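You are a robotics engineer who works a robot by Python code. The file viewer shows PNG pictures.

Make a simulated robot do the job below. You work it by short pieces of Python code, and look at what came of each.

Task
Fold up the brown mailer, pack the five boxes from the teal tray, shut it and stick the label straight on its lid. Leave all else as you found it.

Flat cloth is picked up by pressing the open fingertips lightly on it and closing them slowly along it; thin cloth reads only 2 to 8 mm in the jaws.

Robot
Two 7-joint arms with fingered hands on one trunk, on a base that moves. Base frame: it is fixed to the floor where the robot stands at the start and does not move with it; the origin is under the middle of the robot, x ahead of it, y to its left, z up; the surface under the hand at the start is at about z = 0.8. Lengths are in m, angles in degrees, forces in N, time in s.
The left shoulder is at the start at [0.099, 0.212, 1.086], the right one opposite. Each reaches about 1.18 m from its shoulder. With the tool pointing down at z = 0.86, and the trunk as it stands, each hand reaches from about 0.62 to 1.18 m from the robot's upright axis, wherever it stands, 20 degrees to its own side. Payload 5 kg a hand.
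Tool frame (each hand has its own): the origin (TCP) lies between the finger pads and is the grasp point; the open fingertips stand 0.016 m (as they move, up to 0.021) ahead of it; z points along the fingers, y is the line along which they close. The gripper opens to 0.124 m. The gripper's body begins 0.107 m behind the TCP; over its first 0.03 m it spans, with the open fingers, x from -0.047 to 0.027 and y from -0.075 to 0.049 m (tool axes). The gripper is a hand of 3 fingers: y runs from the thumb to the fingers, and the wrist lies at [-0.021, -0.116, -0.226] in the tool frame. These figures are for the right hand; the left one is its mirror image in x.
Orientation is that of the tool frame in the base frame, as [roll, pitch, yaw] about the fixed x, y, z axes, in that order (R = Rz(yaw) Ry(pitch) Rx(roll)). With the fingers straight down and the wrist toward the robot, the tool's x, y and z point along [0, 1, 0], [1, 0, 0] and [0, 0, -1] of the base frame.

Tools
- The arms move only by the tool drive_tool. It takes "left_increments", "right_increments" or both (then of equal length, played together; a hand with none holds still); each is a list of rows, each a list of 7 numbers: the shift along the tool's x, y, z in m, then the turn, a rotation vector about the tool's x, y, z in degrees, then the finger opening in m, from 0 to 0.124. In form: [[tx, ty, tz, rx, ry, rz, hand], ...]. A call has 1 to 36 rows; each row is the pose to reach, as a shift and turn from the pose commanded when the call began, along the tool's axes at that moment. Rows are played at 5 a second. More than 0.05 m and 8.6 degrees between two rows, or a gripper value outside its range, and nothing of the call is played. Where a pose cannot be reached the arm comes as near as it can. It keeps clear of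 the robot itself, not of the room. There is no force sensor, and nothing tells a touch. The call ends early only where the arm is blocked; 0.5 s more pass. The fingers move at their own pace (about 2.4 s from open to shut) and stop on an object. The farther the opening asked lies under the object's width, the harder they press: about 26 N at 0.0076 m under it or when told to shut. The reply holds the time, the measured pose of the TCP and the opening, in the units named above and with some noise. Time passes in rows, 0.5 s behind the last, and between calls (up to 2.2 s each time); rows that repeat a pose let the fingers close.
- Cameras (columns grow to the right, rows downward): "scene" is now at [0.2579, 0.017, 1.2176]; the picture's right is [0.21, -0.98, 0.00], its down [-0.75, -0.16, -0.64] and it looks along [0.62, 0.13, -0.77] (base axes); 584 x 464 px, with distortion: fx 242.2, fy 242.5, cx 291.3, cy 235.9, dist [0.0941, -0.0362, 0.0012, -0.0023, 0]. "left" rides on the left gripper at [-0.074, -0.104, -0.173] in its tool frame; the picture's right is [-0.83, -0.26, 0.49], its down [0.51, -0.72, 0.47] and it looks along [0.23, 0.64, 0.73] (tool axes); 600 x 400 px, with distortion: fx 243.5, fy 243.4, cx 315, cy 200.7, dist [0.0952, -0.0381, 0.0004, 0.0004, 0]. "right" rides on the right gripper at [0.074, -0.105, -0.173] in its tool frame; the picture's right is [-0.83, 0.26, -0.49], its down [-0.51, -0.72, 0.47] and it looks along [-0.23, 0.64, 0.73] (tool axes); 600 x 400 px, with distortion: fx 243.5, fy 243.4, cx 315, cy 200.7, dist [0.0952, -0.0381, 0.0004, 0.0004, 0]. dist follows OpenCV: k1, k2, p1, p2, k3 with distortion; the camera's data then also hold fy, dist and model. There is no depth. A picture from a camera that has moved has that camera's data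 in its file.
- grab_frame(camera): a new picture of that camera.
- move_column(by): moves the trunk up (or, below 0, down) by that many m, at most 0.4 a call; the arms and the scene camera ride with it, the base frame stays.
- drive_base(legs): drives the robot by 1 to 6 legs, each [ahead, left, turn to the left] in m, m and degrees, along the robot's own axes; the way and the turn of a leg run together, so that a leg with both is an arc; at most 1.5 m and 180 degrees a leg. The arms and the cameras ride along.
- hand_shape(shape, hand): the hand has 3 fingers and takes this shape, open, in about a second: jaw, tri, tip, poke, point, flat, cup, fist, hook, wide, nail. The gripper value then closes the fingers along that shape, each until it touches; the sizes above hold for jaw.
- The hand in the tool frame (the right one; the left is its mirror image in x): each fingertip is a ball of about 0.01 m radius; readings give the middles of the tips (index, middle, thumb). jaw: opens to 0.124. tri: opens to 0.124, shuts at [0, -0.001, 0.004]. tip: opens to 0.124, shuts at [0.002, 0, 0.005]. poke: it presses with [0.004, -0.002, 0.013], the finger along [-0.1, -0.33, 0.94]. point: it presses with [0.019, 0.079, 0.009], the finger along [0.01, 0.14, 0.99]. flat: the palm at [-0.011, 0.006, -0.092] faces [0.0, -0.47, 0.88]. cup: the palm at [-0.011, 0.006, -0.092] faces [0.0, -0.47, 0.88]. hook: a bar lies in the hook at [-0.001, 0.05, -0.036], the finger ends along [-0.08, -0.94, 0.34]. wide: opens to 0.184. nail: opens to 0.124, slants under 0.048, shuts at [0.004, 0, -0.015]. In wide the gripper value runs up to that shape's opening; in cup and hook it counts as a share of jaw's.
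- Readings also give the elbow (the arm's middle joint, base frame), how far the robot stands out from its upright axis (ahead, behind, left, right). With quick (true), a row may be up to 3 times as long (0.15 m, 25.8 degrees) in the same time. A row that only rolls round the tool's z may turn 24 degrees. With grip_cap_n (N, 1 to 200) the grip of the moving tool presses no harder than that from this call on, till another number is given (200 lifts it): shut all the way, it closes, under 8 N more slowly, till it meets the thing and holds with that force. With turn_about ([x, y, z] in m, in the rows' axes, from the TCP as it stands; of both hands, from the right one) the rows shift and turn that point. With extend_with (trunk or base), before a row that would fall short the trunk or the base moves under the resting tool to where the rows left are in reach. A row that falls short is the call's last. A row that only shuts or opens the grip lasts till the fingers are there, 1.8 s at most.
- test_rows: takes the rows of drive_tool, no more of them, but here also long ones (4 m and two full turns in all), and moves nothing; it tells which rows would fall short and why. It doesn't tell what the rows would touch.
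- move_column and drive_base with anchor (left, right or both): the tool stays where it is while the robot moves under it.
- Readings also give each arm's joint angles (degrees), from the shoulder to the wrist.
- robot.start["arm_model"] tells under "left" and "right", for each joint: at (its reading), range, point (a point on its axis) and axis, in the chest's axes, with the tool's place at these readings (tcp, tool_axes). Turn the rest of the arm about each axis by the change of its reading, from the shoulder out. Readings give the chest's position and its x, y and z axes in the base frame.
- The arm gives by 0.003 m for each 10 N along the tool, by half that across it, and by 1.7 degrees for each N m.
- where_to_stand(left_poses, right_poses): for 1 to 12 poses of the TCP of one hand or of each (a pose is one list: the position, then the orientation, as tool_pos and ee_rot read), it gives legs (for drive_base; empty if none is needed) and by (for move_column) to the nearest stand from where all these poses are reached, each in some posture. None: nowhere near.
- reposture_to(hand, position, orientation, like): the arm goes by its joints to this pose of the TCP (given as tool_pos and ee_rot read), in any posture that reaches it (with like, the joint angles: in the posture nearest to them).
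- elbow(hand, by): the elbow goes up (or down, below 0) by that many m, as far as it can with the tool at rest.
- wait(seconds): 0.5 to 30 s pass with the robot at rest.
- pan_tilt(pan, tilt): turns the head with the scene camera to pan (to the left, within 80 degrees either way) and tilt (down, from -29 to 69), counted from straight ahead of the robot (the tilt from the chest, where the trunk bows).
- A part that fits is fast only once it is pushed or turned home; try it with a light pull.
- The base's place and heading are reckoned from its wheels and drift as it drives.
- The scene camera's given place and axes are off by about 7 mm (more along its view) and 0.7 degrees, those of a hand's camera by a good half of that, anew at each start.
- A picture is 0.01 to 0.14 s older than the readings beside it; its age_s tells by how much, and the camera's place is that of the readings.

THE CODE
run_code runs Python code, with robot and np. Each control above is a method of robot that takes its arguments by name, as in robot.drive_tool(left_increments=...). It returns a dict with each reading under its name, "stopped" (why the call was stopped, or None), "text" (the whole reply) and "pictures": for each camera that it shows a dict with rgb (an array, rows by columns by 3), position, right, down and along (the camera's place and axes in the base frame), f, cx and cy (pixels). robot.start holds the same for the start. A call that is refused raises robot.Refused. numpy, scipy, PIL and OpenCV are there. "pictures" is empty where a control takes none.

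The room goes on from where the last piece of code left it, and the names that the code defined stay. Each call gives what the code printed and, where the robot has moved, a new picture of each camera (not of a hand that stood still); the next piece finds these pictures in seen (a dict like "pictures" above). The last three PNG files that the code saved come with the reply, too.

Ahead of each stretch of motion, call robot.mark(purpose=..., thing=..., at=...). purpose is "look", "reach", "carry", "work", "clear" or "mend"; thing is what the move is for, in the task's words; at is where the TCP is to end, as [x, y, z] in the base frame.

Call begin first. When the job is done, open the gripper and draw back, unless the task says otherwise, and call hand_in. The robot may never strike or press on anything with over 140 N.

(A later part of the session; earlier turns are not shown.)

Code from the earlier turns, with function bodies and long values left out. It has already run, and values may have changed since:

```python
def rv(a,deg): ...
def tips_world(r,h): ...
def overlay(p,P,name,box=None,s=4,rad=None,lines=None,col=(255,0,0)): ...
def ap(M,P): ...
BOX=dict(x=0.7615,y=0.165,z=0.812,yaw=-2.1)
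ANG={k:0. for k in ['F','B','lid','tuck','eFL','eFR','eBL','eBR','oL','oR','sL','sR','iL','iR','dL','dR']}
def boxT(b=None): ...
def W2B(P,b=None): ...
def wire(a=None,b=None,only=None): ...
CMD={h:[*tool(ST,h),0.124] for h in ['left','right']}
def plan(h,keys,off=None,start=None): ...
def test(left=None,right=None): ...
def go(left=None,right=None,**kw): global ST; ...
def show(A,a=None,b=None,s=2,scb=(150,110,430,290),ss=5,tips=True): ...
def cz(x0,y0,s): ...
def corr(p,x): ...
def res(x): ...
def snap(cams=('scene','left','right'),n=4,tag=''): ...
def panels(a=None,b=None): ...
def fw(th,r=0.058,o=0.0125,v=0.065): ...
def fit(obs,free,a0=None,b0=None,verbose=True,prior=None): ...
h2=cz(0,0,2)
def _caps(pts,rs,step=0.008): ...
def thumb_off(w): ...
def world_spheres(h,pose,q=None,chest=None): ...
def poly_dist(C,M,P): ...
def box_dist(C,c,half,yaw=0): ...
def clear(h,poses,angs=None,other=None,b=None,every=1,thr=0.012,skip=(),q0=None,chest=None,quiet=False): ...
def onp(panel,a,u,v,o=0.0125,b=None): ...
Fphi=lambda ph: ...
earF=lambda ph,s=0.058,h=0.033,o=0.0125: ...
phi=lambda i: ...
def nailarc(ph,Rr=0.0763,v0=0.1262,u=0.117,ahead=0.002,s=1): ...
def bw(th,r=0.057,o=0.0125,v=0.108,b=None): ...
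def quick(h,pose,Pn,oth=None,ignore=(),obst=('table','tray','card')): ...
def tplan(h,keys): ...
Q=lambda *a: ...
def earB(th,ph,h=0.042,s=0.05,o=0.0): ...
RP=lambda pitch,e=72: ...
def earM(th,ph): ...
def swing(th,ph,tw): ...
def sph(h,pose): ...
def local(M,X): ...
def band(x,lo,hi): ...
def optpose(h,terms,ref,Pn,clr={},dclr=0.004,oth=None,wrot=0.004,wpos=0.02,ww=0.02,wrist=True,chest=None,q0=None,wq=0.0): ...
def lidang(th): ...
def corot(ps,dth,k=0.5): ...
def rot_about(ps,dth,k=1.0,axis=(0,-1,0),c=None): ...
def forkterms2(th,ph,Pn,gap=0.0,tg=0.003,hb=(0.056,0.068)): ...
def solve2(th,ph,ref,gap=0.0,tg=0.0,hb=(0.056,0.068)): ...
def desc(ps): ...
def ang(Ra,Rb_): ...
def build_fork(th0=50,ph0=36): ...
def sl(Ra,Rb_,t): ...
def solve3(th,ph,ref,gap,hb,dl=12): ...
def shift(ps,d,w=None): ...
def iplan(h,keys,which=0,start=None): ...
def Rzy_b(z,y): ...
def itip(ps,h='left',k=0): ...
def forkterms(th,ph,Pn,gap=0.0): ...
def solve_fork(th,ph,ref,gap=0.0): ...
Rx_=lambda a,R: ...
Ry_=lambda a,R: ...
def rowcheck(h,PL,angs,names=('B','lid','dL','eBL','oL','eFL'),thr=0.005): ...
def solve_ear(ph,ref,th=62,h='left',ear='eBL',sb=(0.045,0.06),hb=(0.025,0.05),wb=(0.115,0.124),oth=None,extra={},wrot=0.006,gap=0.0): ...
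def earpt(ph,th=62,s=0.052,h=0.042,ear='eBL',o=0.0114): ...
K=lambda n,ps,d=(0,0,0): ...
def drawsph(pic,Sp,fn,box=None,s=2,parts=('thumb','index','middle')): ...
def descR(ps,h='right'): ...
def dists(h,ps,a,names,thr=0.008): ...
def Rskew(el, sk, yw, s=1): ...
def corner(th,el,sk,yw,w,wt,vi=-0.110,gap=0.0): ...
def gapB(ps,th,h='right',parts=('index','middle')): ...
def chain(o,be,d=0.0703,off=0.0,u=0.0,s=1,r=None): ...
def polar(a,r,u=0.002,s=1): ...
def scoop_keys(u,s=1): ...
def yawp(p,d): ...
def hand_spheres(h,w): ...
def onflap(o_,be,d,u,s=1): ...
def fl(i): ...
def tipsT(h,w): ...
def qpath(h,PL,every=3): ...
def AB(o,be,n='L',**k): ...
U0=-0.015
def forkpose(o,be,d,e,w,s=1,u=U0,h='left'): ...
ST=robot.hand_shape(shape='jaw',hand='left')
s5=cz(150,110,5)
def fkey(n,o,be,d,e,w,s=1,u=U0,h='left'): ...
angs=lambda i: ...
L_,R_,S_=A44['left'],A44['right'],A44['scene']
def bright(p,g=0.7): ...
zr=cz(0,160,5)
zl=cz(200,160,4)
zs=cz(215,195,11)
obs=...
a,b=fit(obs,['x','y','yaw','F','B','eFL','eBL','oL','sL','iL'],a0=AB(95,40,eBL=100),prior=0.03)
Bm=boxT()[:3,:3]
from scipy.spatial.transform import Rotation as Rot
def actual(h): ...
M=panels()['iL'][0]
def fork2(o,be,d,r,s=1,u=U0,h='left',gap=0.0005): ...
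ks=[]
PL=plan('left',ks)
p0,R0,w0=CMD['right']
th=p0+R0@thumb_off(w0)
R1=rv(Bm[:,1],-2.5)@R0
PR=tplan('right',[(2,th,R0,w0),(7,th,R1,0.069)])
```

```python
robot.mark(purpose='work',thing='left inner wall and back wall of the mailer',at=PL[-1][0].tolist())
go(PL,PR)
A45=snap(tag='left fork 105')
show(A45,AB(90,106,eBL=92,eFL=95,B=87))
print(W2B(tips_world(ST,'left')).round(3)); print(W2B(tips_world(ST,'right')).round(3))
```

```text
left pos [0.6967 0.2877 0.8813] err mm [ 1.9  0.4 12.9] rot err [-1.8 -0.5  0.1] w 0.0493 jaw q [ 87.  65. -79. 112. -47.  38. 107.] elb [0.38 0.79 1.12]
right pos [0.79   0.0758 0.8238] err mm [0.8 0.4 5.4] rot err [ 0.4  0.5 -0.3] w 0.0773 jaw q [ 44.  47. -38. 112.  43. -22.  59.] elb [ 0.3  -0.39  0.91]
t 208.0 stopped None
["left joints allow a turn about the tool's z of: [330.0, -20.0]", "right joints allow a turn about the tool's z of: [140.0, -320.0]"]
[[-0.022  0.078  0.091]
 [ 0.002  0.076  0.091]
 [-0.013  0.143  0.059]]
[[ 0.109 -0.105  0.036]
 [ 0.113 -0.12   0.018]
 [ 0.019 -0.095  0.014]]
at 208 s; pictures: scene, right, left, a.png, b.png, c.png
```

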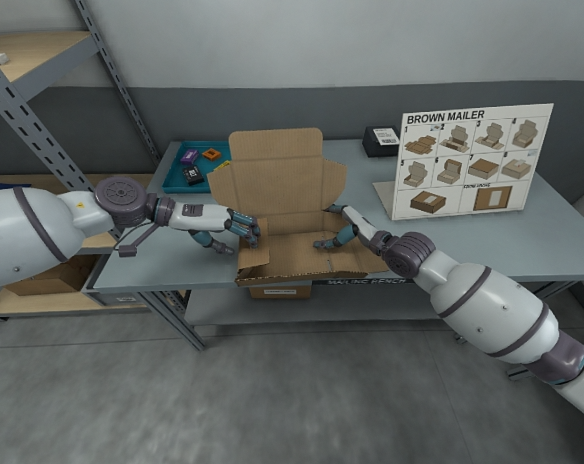

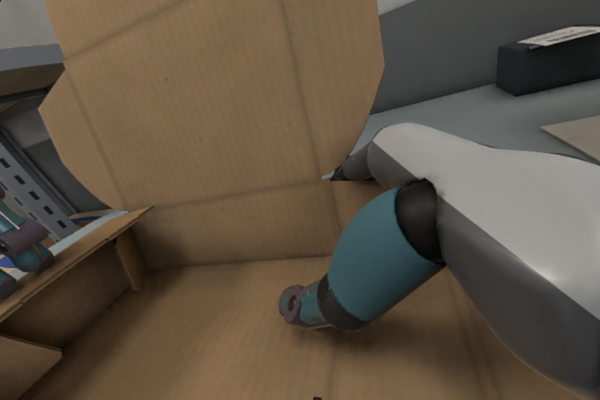

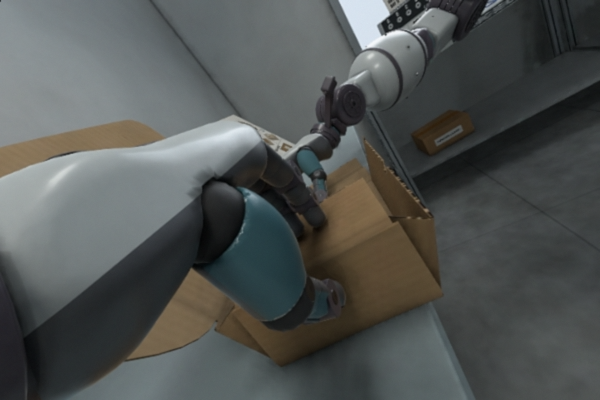

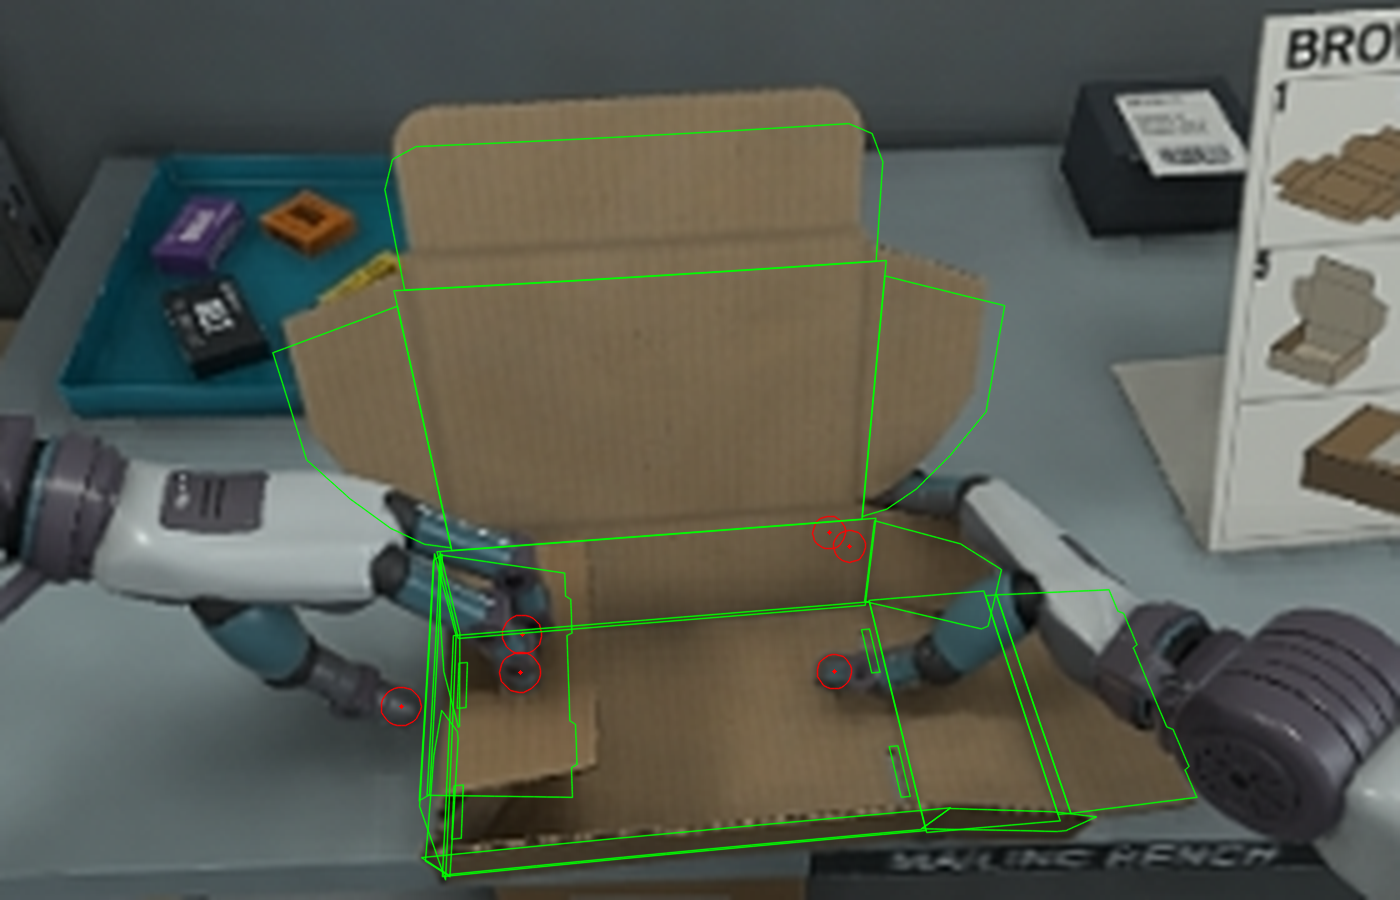

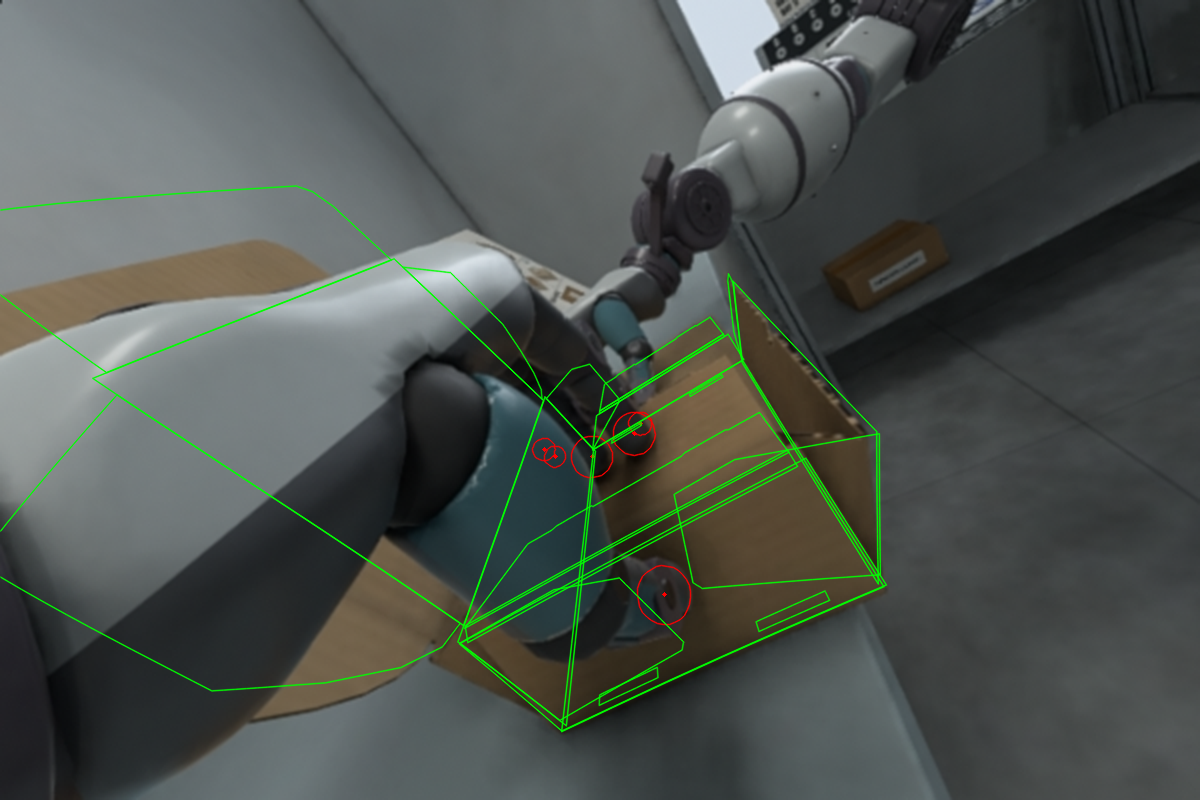

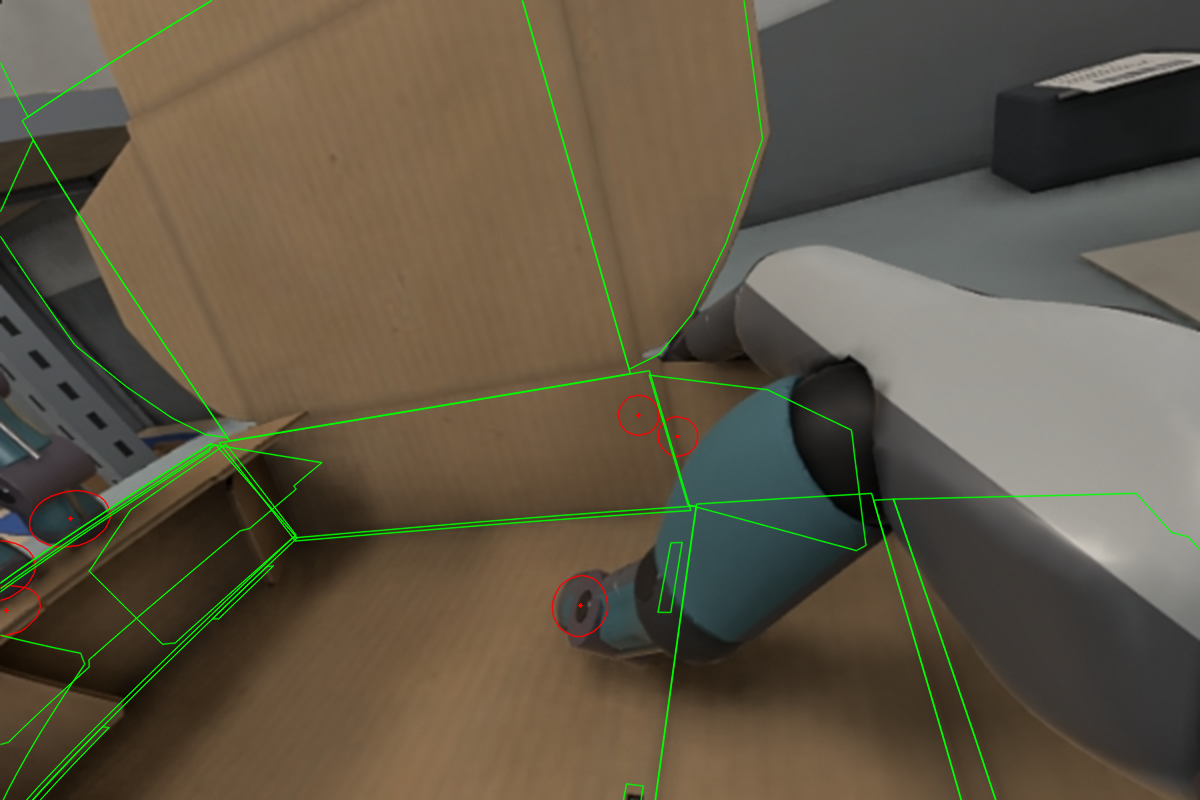

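```python
L_,R_,S_=A45['left'],A45['right'],A45['scene']
overlay(bright(R_,0.6),None,'c.png',(0,180,200,400),5)
overlay(bright(L_),None,'b.png',(200,130,460,380),4)
overlay(bright(S_),None,'a.png',(215,195,295,295),11)
```

```text
at 208 s; pictures: c.png, b.png, a.png
```

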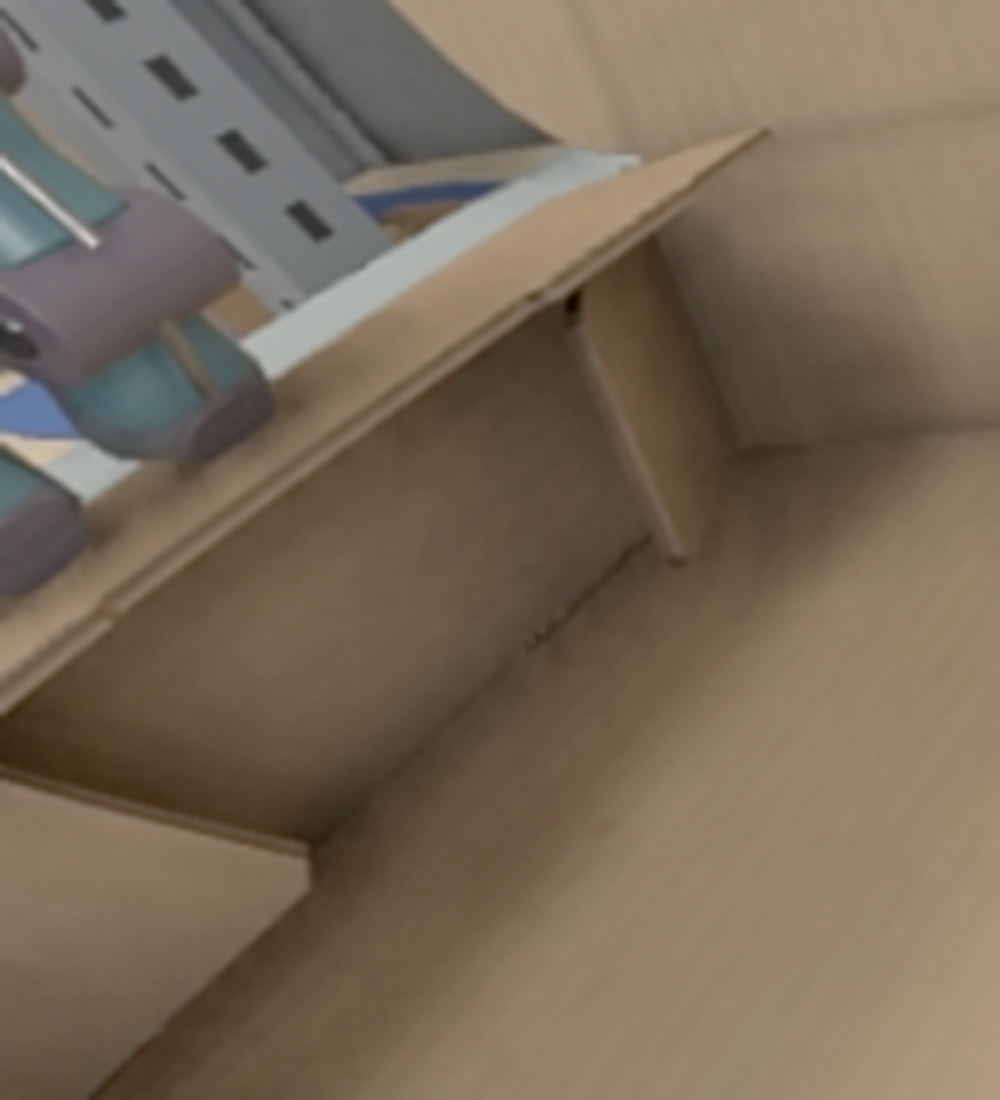

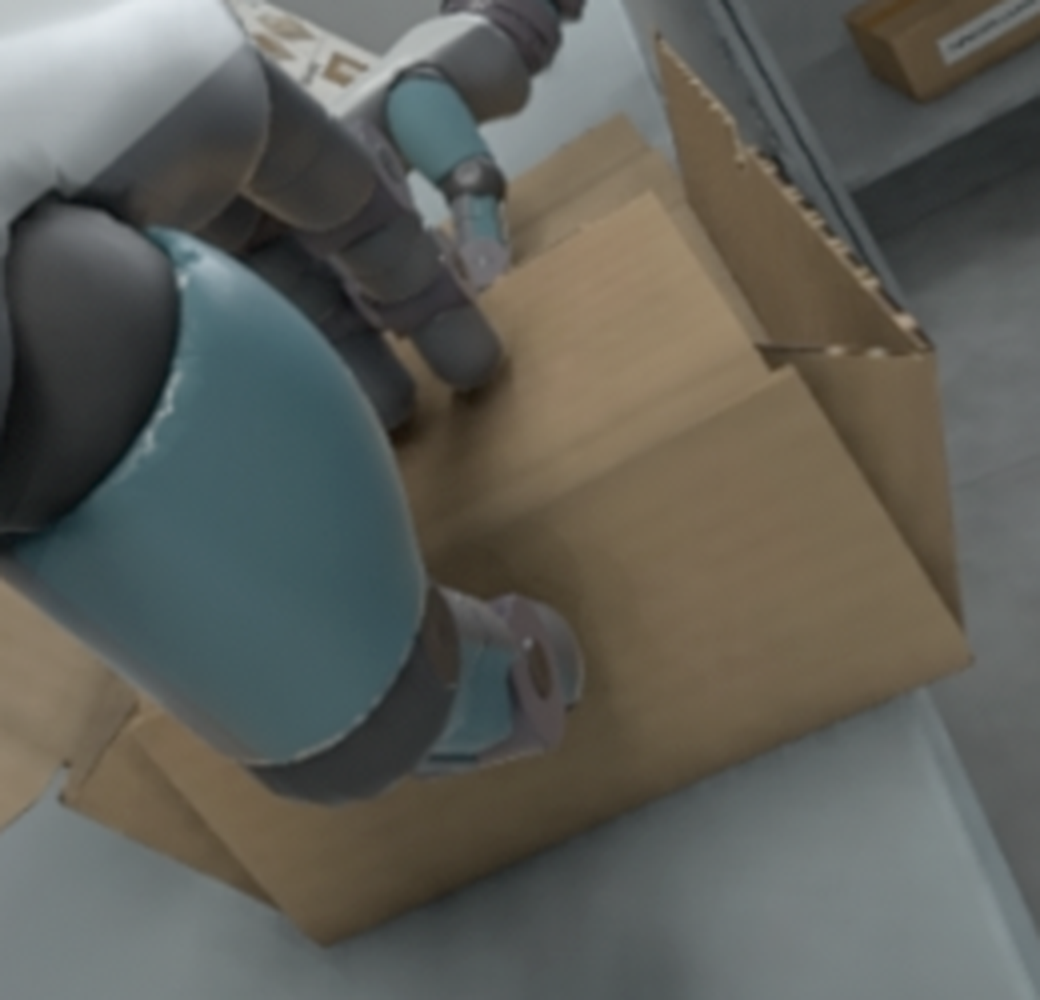

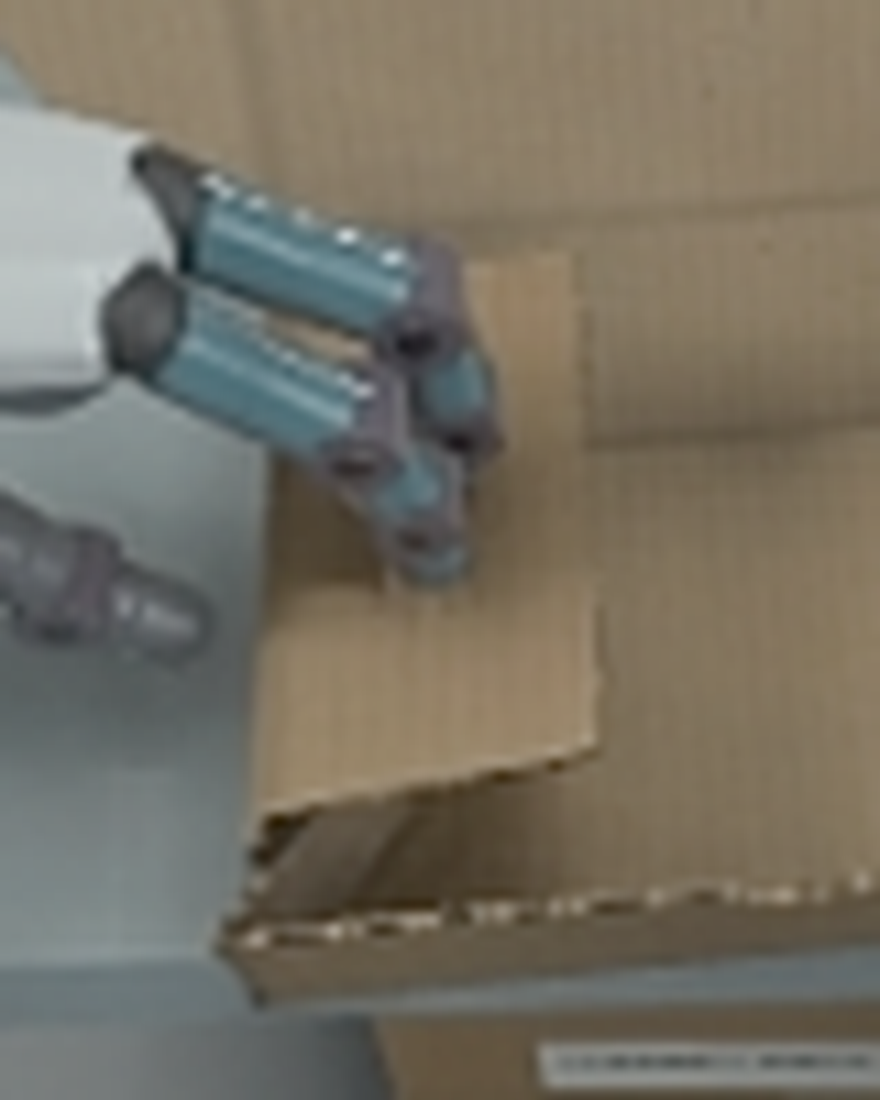

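```python
zr=cz(0,180,5); zl=cz(200,130,4); zs=cz(215,195,11)
obs=[(L_,'oL',(-.083,.129,-.0028),zl(972,660)),(L_,'oL',(.083,.129,-.0028),zl(324,946)),(L_,'oL',(-.083,.202,-.0028),zl(790,365)),(L_,'iL',(-.0757,.2793,-.0028),zl(652,190)),(L_,'oL',(.083,.202,-.0028),zl(130,722)),
(L_,'F',(-.1548,.1262,-.0014),zl(932,352)),(L_,'B',(.1548,.1262,-.0014),zl(60,798)),
(R_,'floor',(.0818,.126,0),zr(738,448)),(R_,'eBL',(.137,.2025,-.0014),zr(572,330)),(R_,'eBL',(.089,.2025,-.0014),zr(668,556)),(R_,'eFL',(-.089,.2025,0),zr(308,855)),
(R_,'iL',(.0757,.2793,-.0014),zr(768,130)),
(R_,'B',(.1548,-.1262,0),h2(662,358)),(R_,'floor',(.0818,-.129,0),h2(695,510)),
(S_,'iL',(-.0757,.2793,-.0028),zs(592,742)),(S_,'iL',(.0757,.2793,-.0028),zs(572,255)),(S_,'F',(-.1548,.1262,0),zs(222,940))]
a,b=fit(obs,['x','y','yaw','F','B','eFL','eBL','oL','sL','iL'],a0=AB(98,80,eBL=130,eFL=125,B=75),prior=0.03)
overlay(bright(R_,0.6),None,'c.png',(0,180,200,400),5,lines=wire(a,b))
overlay(bright(L_),None,'b.png',(200,130,460,380),4,lines=wire(a,b))
Pn=panels(a,b)
for n in('eFL','eBL','oL','sL'):
    M,P=Pn[n]; print(n,W2B(ap(M,P),b).round(4).tolist())
```

```text
{'x': (np.float64(0.7197), np.float64(0.6)), 'y': (np.float64(0.1759), np.float64(0.5)), 'yaw': (np.float64(5.0313), np.float64(0.2)), 'F': (np.float64(71.7), np.float64(0.6)), 'B': (np.float64(74.0), np.float64(0.7)), 'eFL': (np.float64(126.7), np.float64(0.9)), 'eBL': (np.float64(134.1), np.float64(0.6)), 'oL': (np.float64(100.5), np.float64(0.9)), 'sL': (np.float64(16.4), np.float64(14.2)), 'iL': (np.float64(56.7), np.float64(14.2))}
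res [1.3 0.7 1.5 0.4 1.9 0.9 1.5 1.7 1.  0.4 0.3 0.3 1.  2.1 0.2 1.3 1.5]
eFL [[-0.0837, 0.1251, 0.0016], [-0.0283, 0.0815, 0.0198], [-0.0268, 0.0794, 0.0243], [-0.0418, 0.0794, 0.0699], [-0.0652, 0.0947, 0.0756], [-0.1049, 0.1251, 0.066]]
eBL [[0.0837, 0.1252, 0.0016], [0.0334, 0.0745, 0.016], [0.032, 0.0721, 0.0203], [0.0452, 0.0721, 0.0665], [0.0663, 0.0899, 0.0737], [0.1023, 0.1252, 0.0668]]
oL [[-0.083, 0.1276, -0.0017], [-0.083, 0.1144, 0.0701], [0.083, 0.1144, 0.0701], [0.083, 0.1276, -0.0017]]
sL [[-0.079, 0.1145, 0.0698], [-0.079, 0.1113, 0.076], [0.079, 0.1113, 0.076], [0.079, 0.1145, 0.0698]]
at 208 s; pictures: c.png, b.png
```

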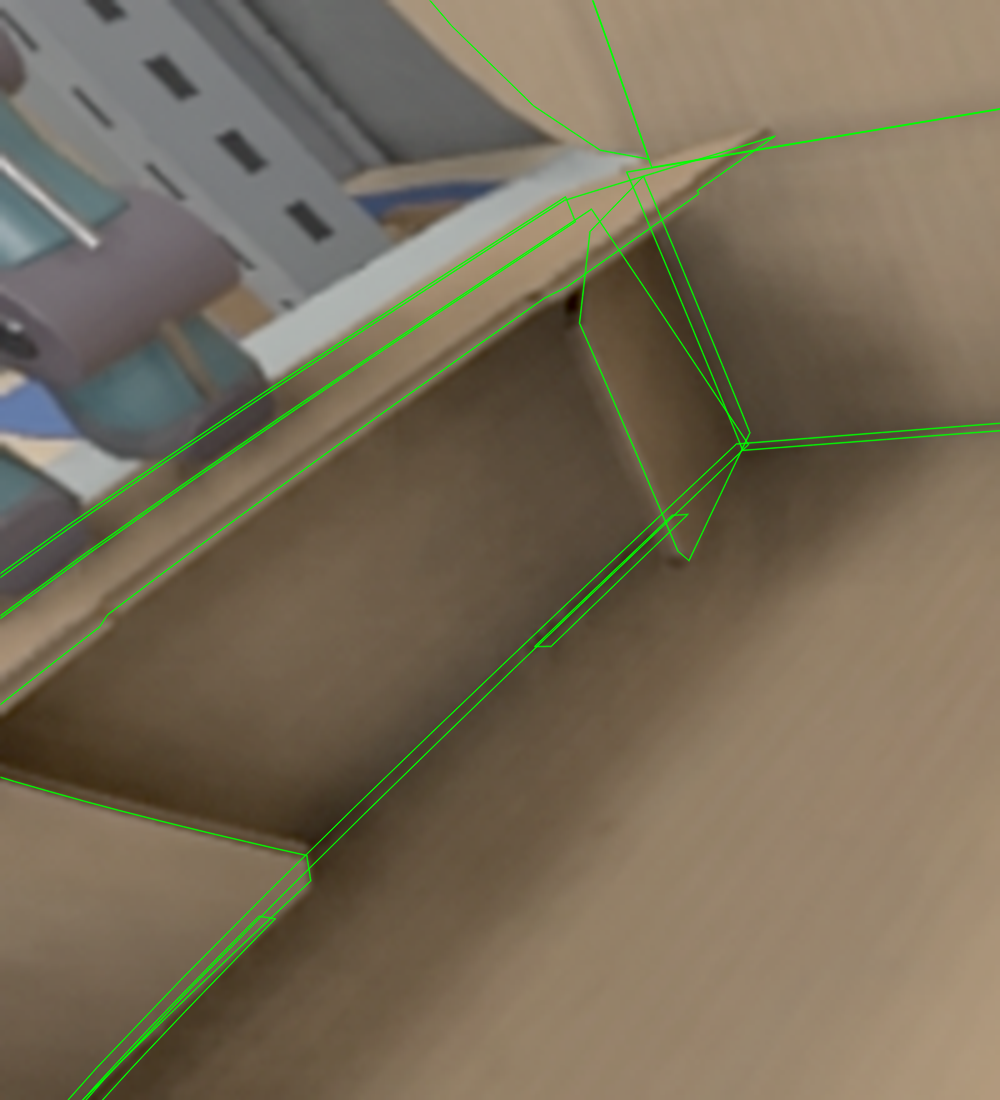

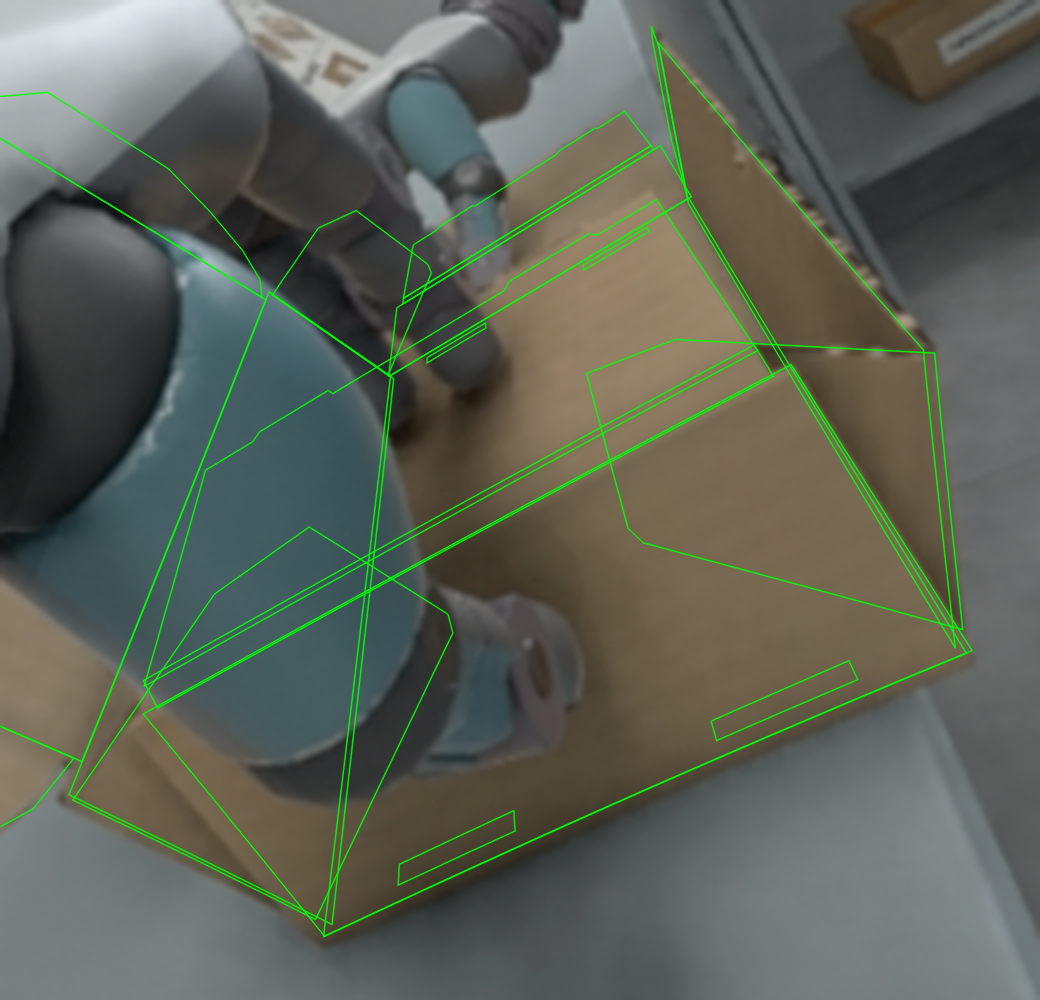

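```python
BOX.update(x=0.7199,y=0.1762,yaw=5.2); Bm=boxT()[:3,:3]
ks=[]
for n,o,be,d,r in [(3,91,78,.043,.052),(3,90,56,.048,.054),(3,89,36,.052,.056)]:
    ps,e=fork2(o,be,d,r); print(be,round(e),round(ps[2],4),W2B(tipsT('left',ps[2])@ps[1].T+ps[0]).round(3).tolist()); ks.append((n,*ps))
PL=plan('left',ks)
p0,R0,w0=CMD['right']; th=p0+R0@thumb_off(w0)
PR=tplan('right',[(3,th-0.002*Bm[:,0],R0,0.088),(6,None,None,None)])
test(PL,PR)
robot.mark(purpose='mend',thing='left ears of the mailer',at=PL[-1][0].tolist())
go(PL,PR)
A46=snap(tag='eased')
show(A46,AB(89,38,eBL=90,eFL=92,B=72,F=68))
print(W2B(tips_world(ST,'left')).round(3)); print(W2B(tips_world(ST,'right')).round(3))
```

```text
78 51 0.0531 [[-0.023, 0.083, 0.097], [0.001, 0.083, 0.097], [-0.015, 0.141, 0.052]]
56 39 0.0585 [[-0.023, 0.093, 0.114], [0.001, 0.092, 0.114], [-0.015, 0.142, 0.054]]
36 25 0.0605 [[-0.023, 0.108, 0.128], [0.001, 0.108, 0.128], [-0.015, 0.143, 0.055]]
left 9 rows, max step [0.004 4.594]
right 9 rows, max step [0.003 0.   ]
every row is in reach
left fingertips at the last pose, as now bent (base frame): [[0.687, 0.284, 0.928], [0.711, 0.285, 0.93], [0.693, 0.316, 0.863]]
right fingertips at the last pose, as now bent (base frame): [[0.847, 0.083, 0.837], [0.852, 0.068, 0.819], [0.756, 0.084, 0.814]]
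left pos [0.6948 0.3069 0.8991] err mm [1.6 3.  2.9] rot err [-0.3  0.2  0.1] w 0.0614 jaw q [ 59.  61. -57. 100.  -3.  56.  63.] elb [0.33 0.77 1.02]
right pos [0.8001 0.075  0.8237] err mm [ 3.7 -0.2  3.2] rot err [ 0.5  0.2 -0.3] w 0.0581 jaw q [ 45.  47. -38. 112.  44. -22.  59.] elb [ 0.3  -0.39  0.92]
t 210.3 stopped None
["left joints allow a turn about the tool's z of: [360.0, -270.0]", "right joints allow a turn about the tool's z of: [140.0, -320.0]"]
[[-0.022  0.111  0.131]
 [ 0.002  0.111  0.131]
 [-0.014  0.146  0.057]]
[[ 0.109 -0.104  0.034]
 [ 0.112 -0.118  0.017]
 [ 0.038 -0.099  0.014]]
at 210 s; pictures: scene, right, left, a.png, b.png, c.png
```

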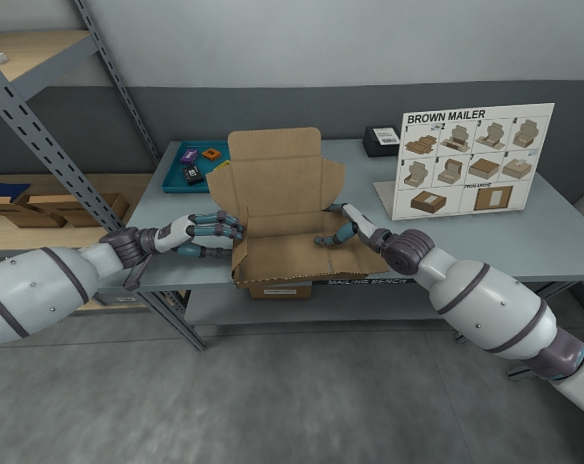

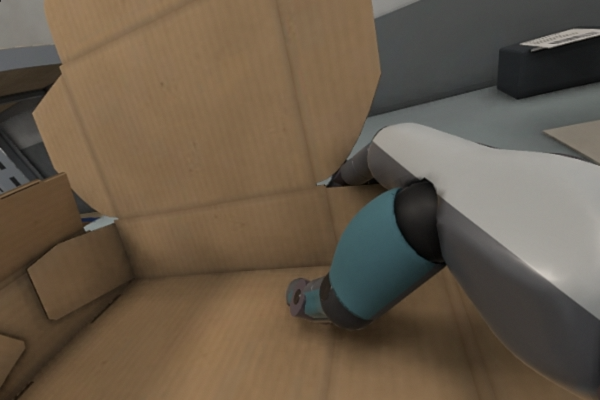

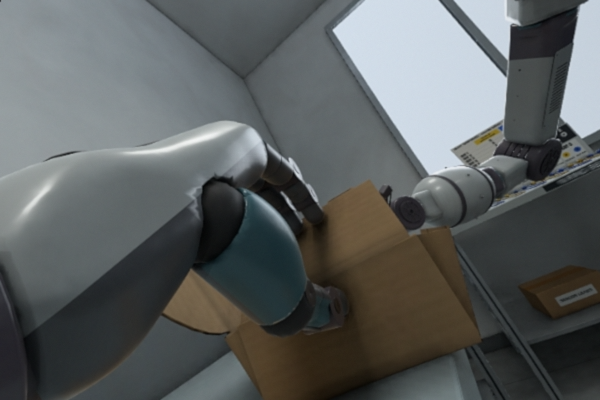

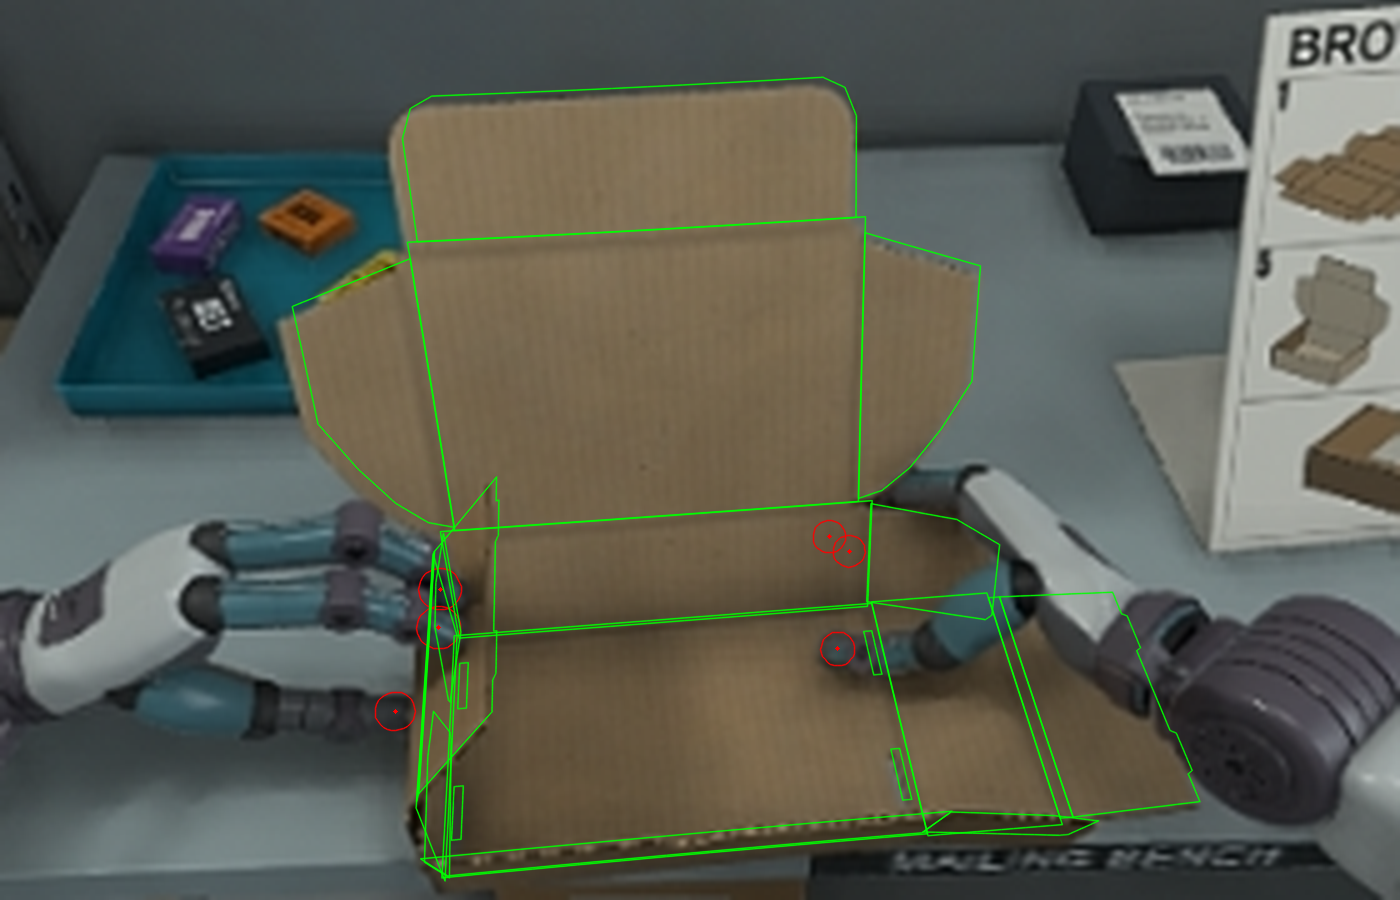

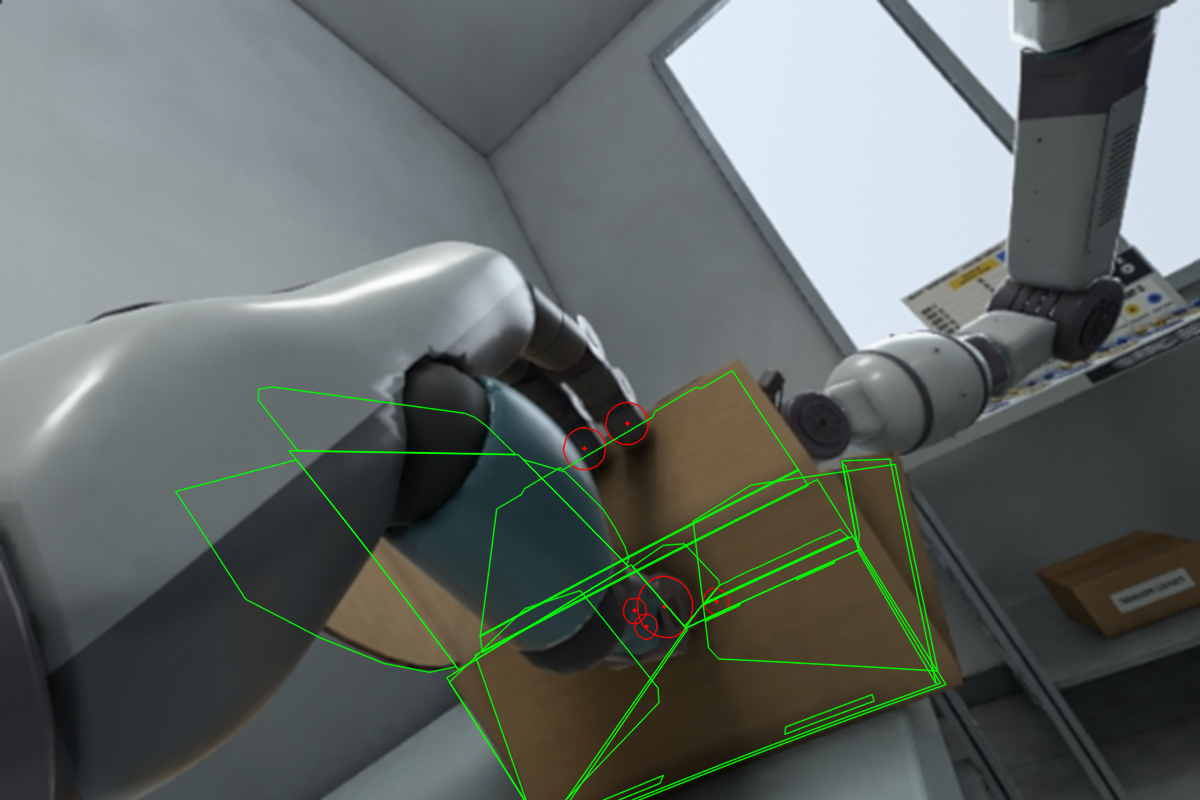

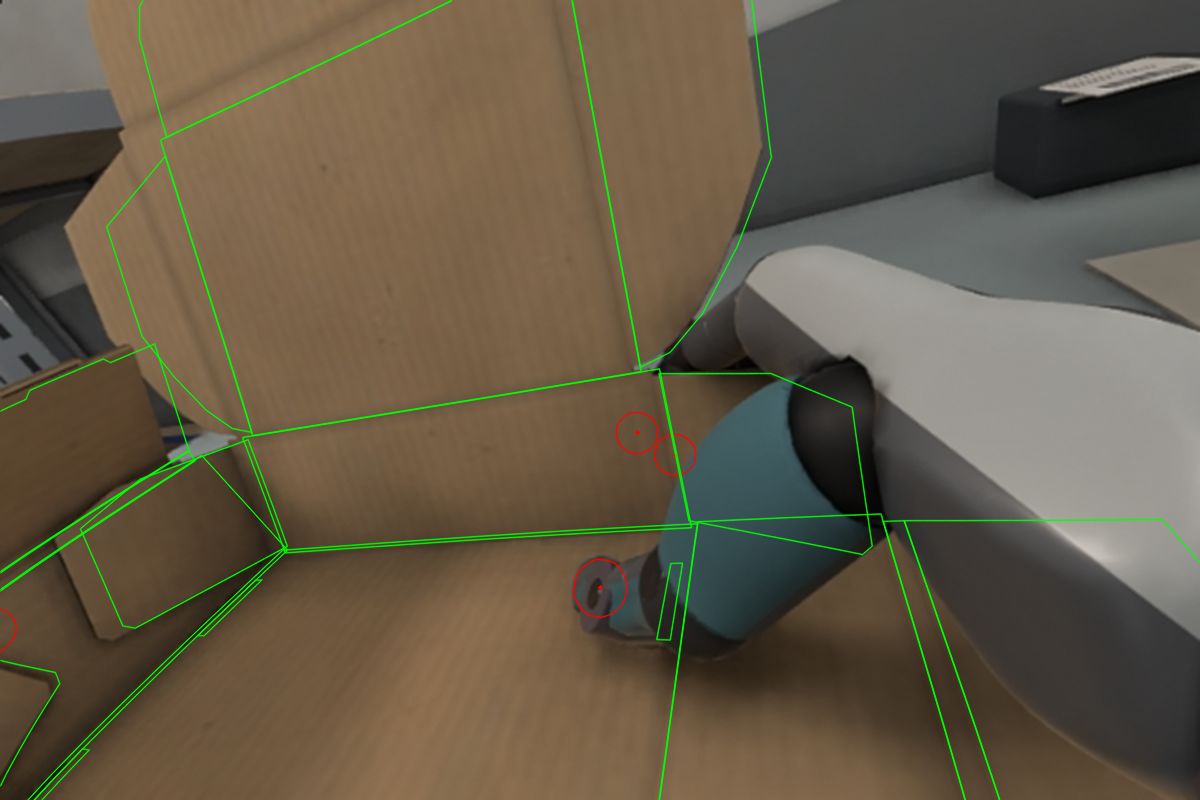

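```python
L_,R_,S_=A46['left'],A46['right'],A46['scene']
obs=[(L_,'oL',(-.083,.129,-.0028),h2(961,683)),(L_,'oL',(-.083,.202,-.0028),h2(836,472)),(L_,'iL',(-.0757,.2793,-.0028),h2(739,359)),
(L_,'F',(-.1548,.1262,-.0014),h2(901,455)),(L_,'B',(.1548,.1262,-.0014),h2(450,672)),
(R_,'floor',(.0818,.126,0),h2(268,557)),(R_,'eBL',(.137,.2025,0),h2(56,538)),(R_,'eBL',(.089,.2025,0),h2(98,638)),(R_,'eFL',(-.089,.2025,0),h2(46,680)),
(R_,'iL',(.0757,.2793,0),h2(131,347)),(R_,'lid',(.315,.118,0),h2(120,131)),(R_,'dL',(.286,.181,0),h2(65,227)),(R_,'dR',(.223,-.181,0),h2(762,146)),
(R_,'B',(.1548,-.1262,0),h2(652,373)),
(S_,'F',(-.1548,.1262,0),s5(415,862)),(S_,'dR',(.286,-.181,0),s5(979,274)),(S_,'dL',(.286,.181,0),s5(279,322)),(S_,'iR',(-.0757,-.2793,0),s5(1203,798))]
a,b=fit(obs,['x','y','yaw','F','B','lid','eFL','eBL','oL','sL','iL'],a0=AB(88,38,eBL=88,eFL=90,B=72,F=68),prior=0.03)
show(A46,a,b)
print(W2B(tips_world(ST,'left'),b).round(3)); print(W2B(tips_world(ST,'right'),b).round(3))
```

```text
{'x': (np.float64(0.7164), np.float64(0.8)), 'y': (np.float64(0.1769), np.float64(0.6)), 'yaw': (np.float64(5.9778), np.float64(0.3)), 'F': (np.float64(69.8), np.float64(0.7)), 'B': (np.float64(72.6), np.float64(0.7)), 'lid': (np.float64(0.3), np.float64(1.0)), 'eFL': (np.float64(90.7), np.float64(1.7)), 'eBL': (np.float64(84.2), np.float64(1.8)), 'oL': (np.float64(86.7), np.float64(2.3)), 'sL': (np.float64(22.2), np.float64(23.4)), 'iL': (np.float64(16.6), np.float64(23.8))}
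res [1.6 2.5 1.8 1.1 2.2 4.1 1.3 1.1 1.8 0.8 3.2 1.3 5.1 0.5 1.1 0.4 0.5 0.9]
[[-0.018  0.11   0.131]
 [ 0.007  0.11   0.131]
 [-0.009  0.145  0.057]]
[[ 0.111 -0.107  0.034]
 [ 0.114 -0.121  0.017]
 [ 0.04  -0.101  0.014]]
at 210 s; pictures: a.png, b.png, c.png
```

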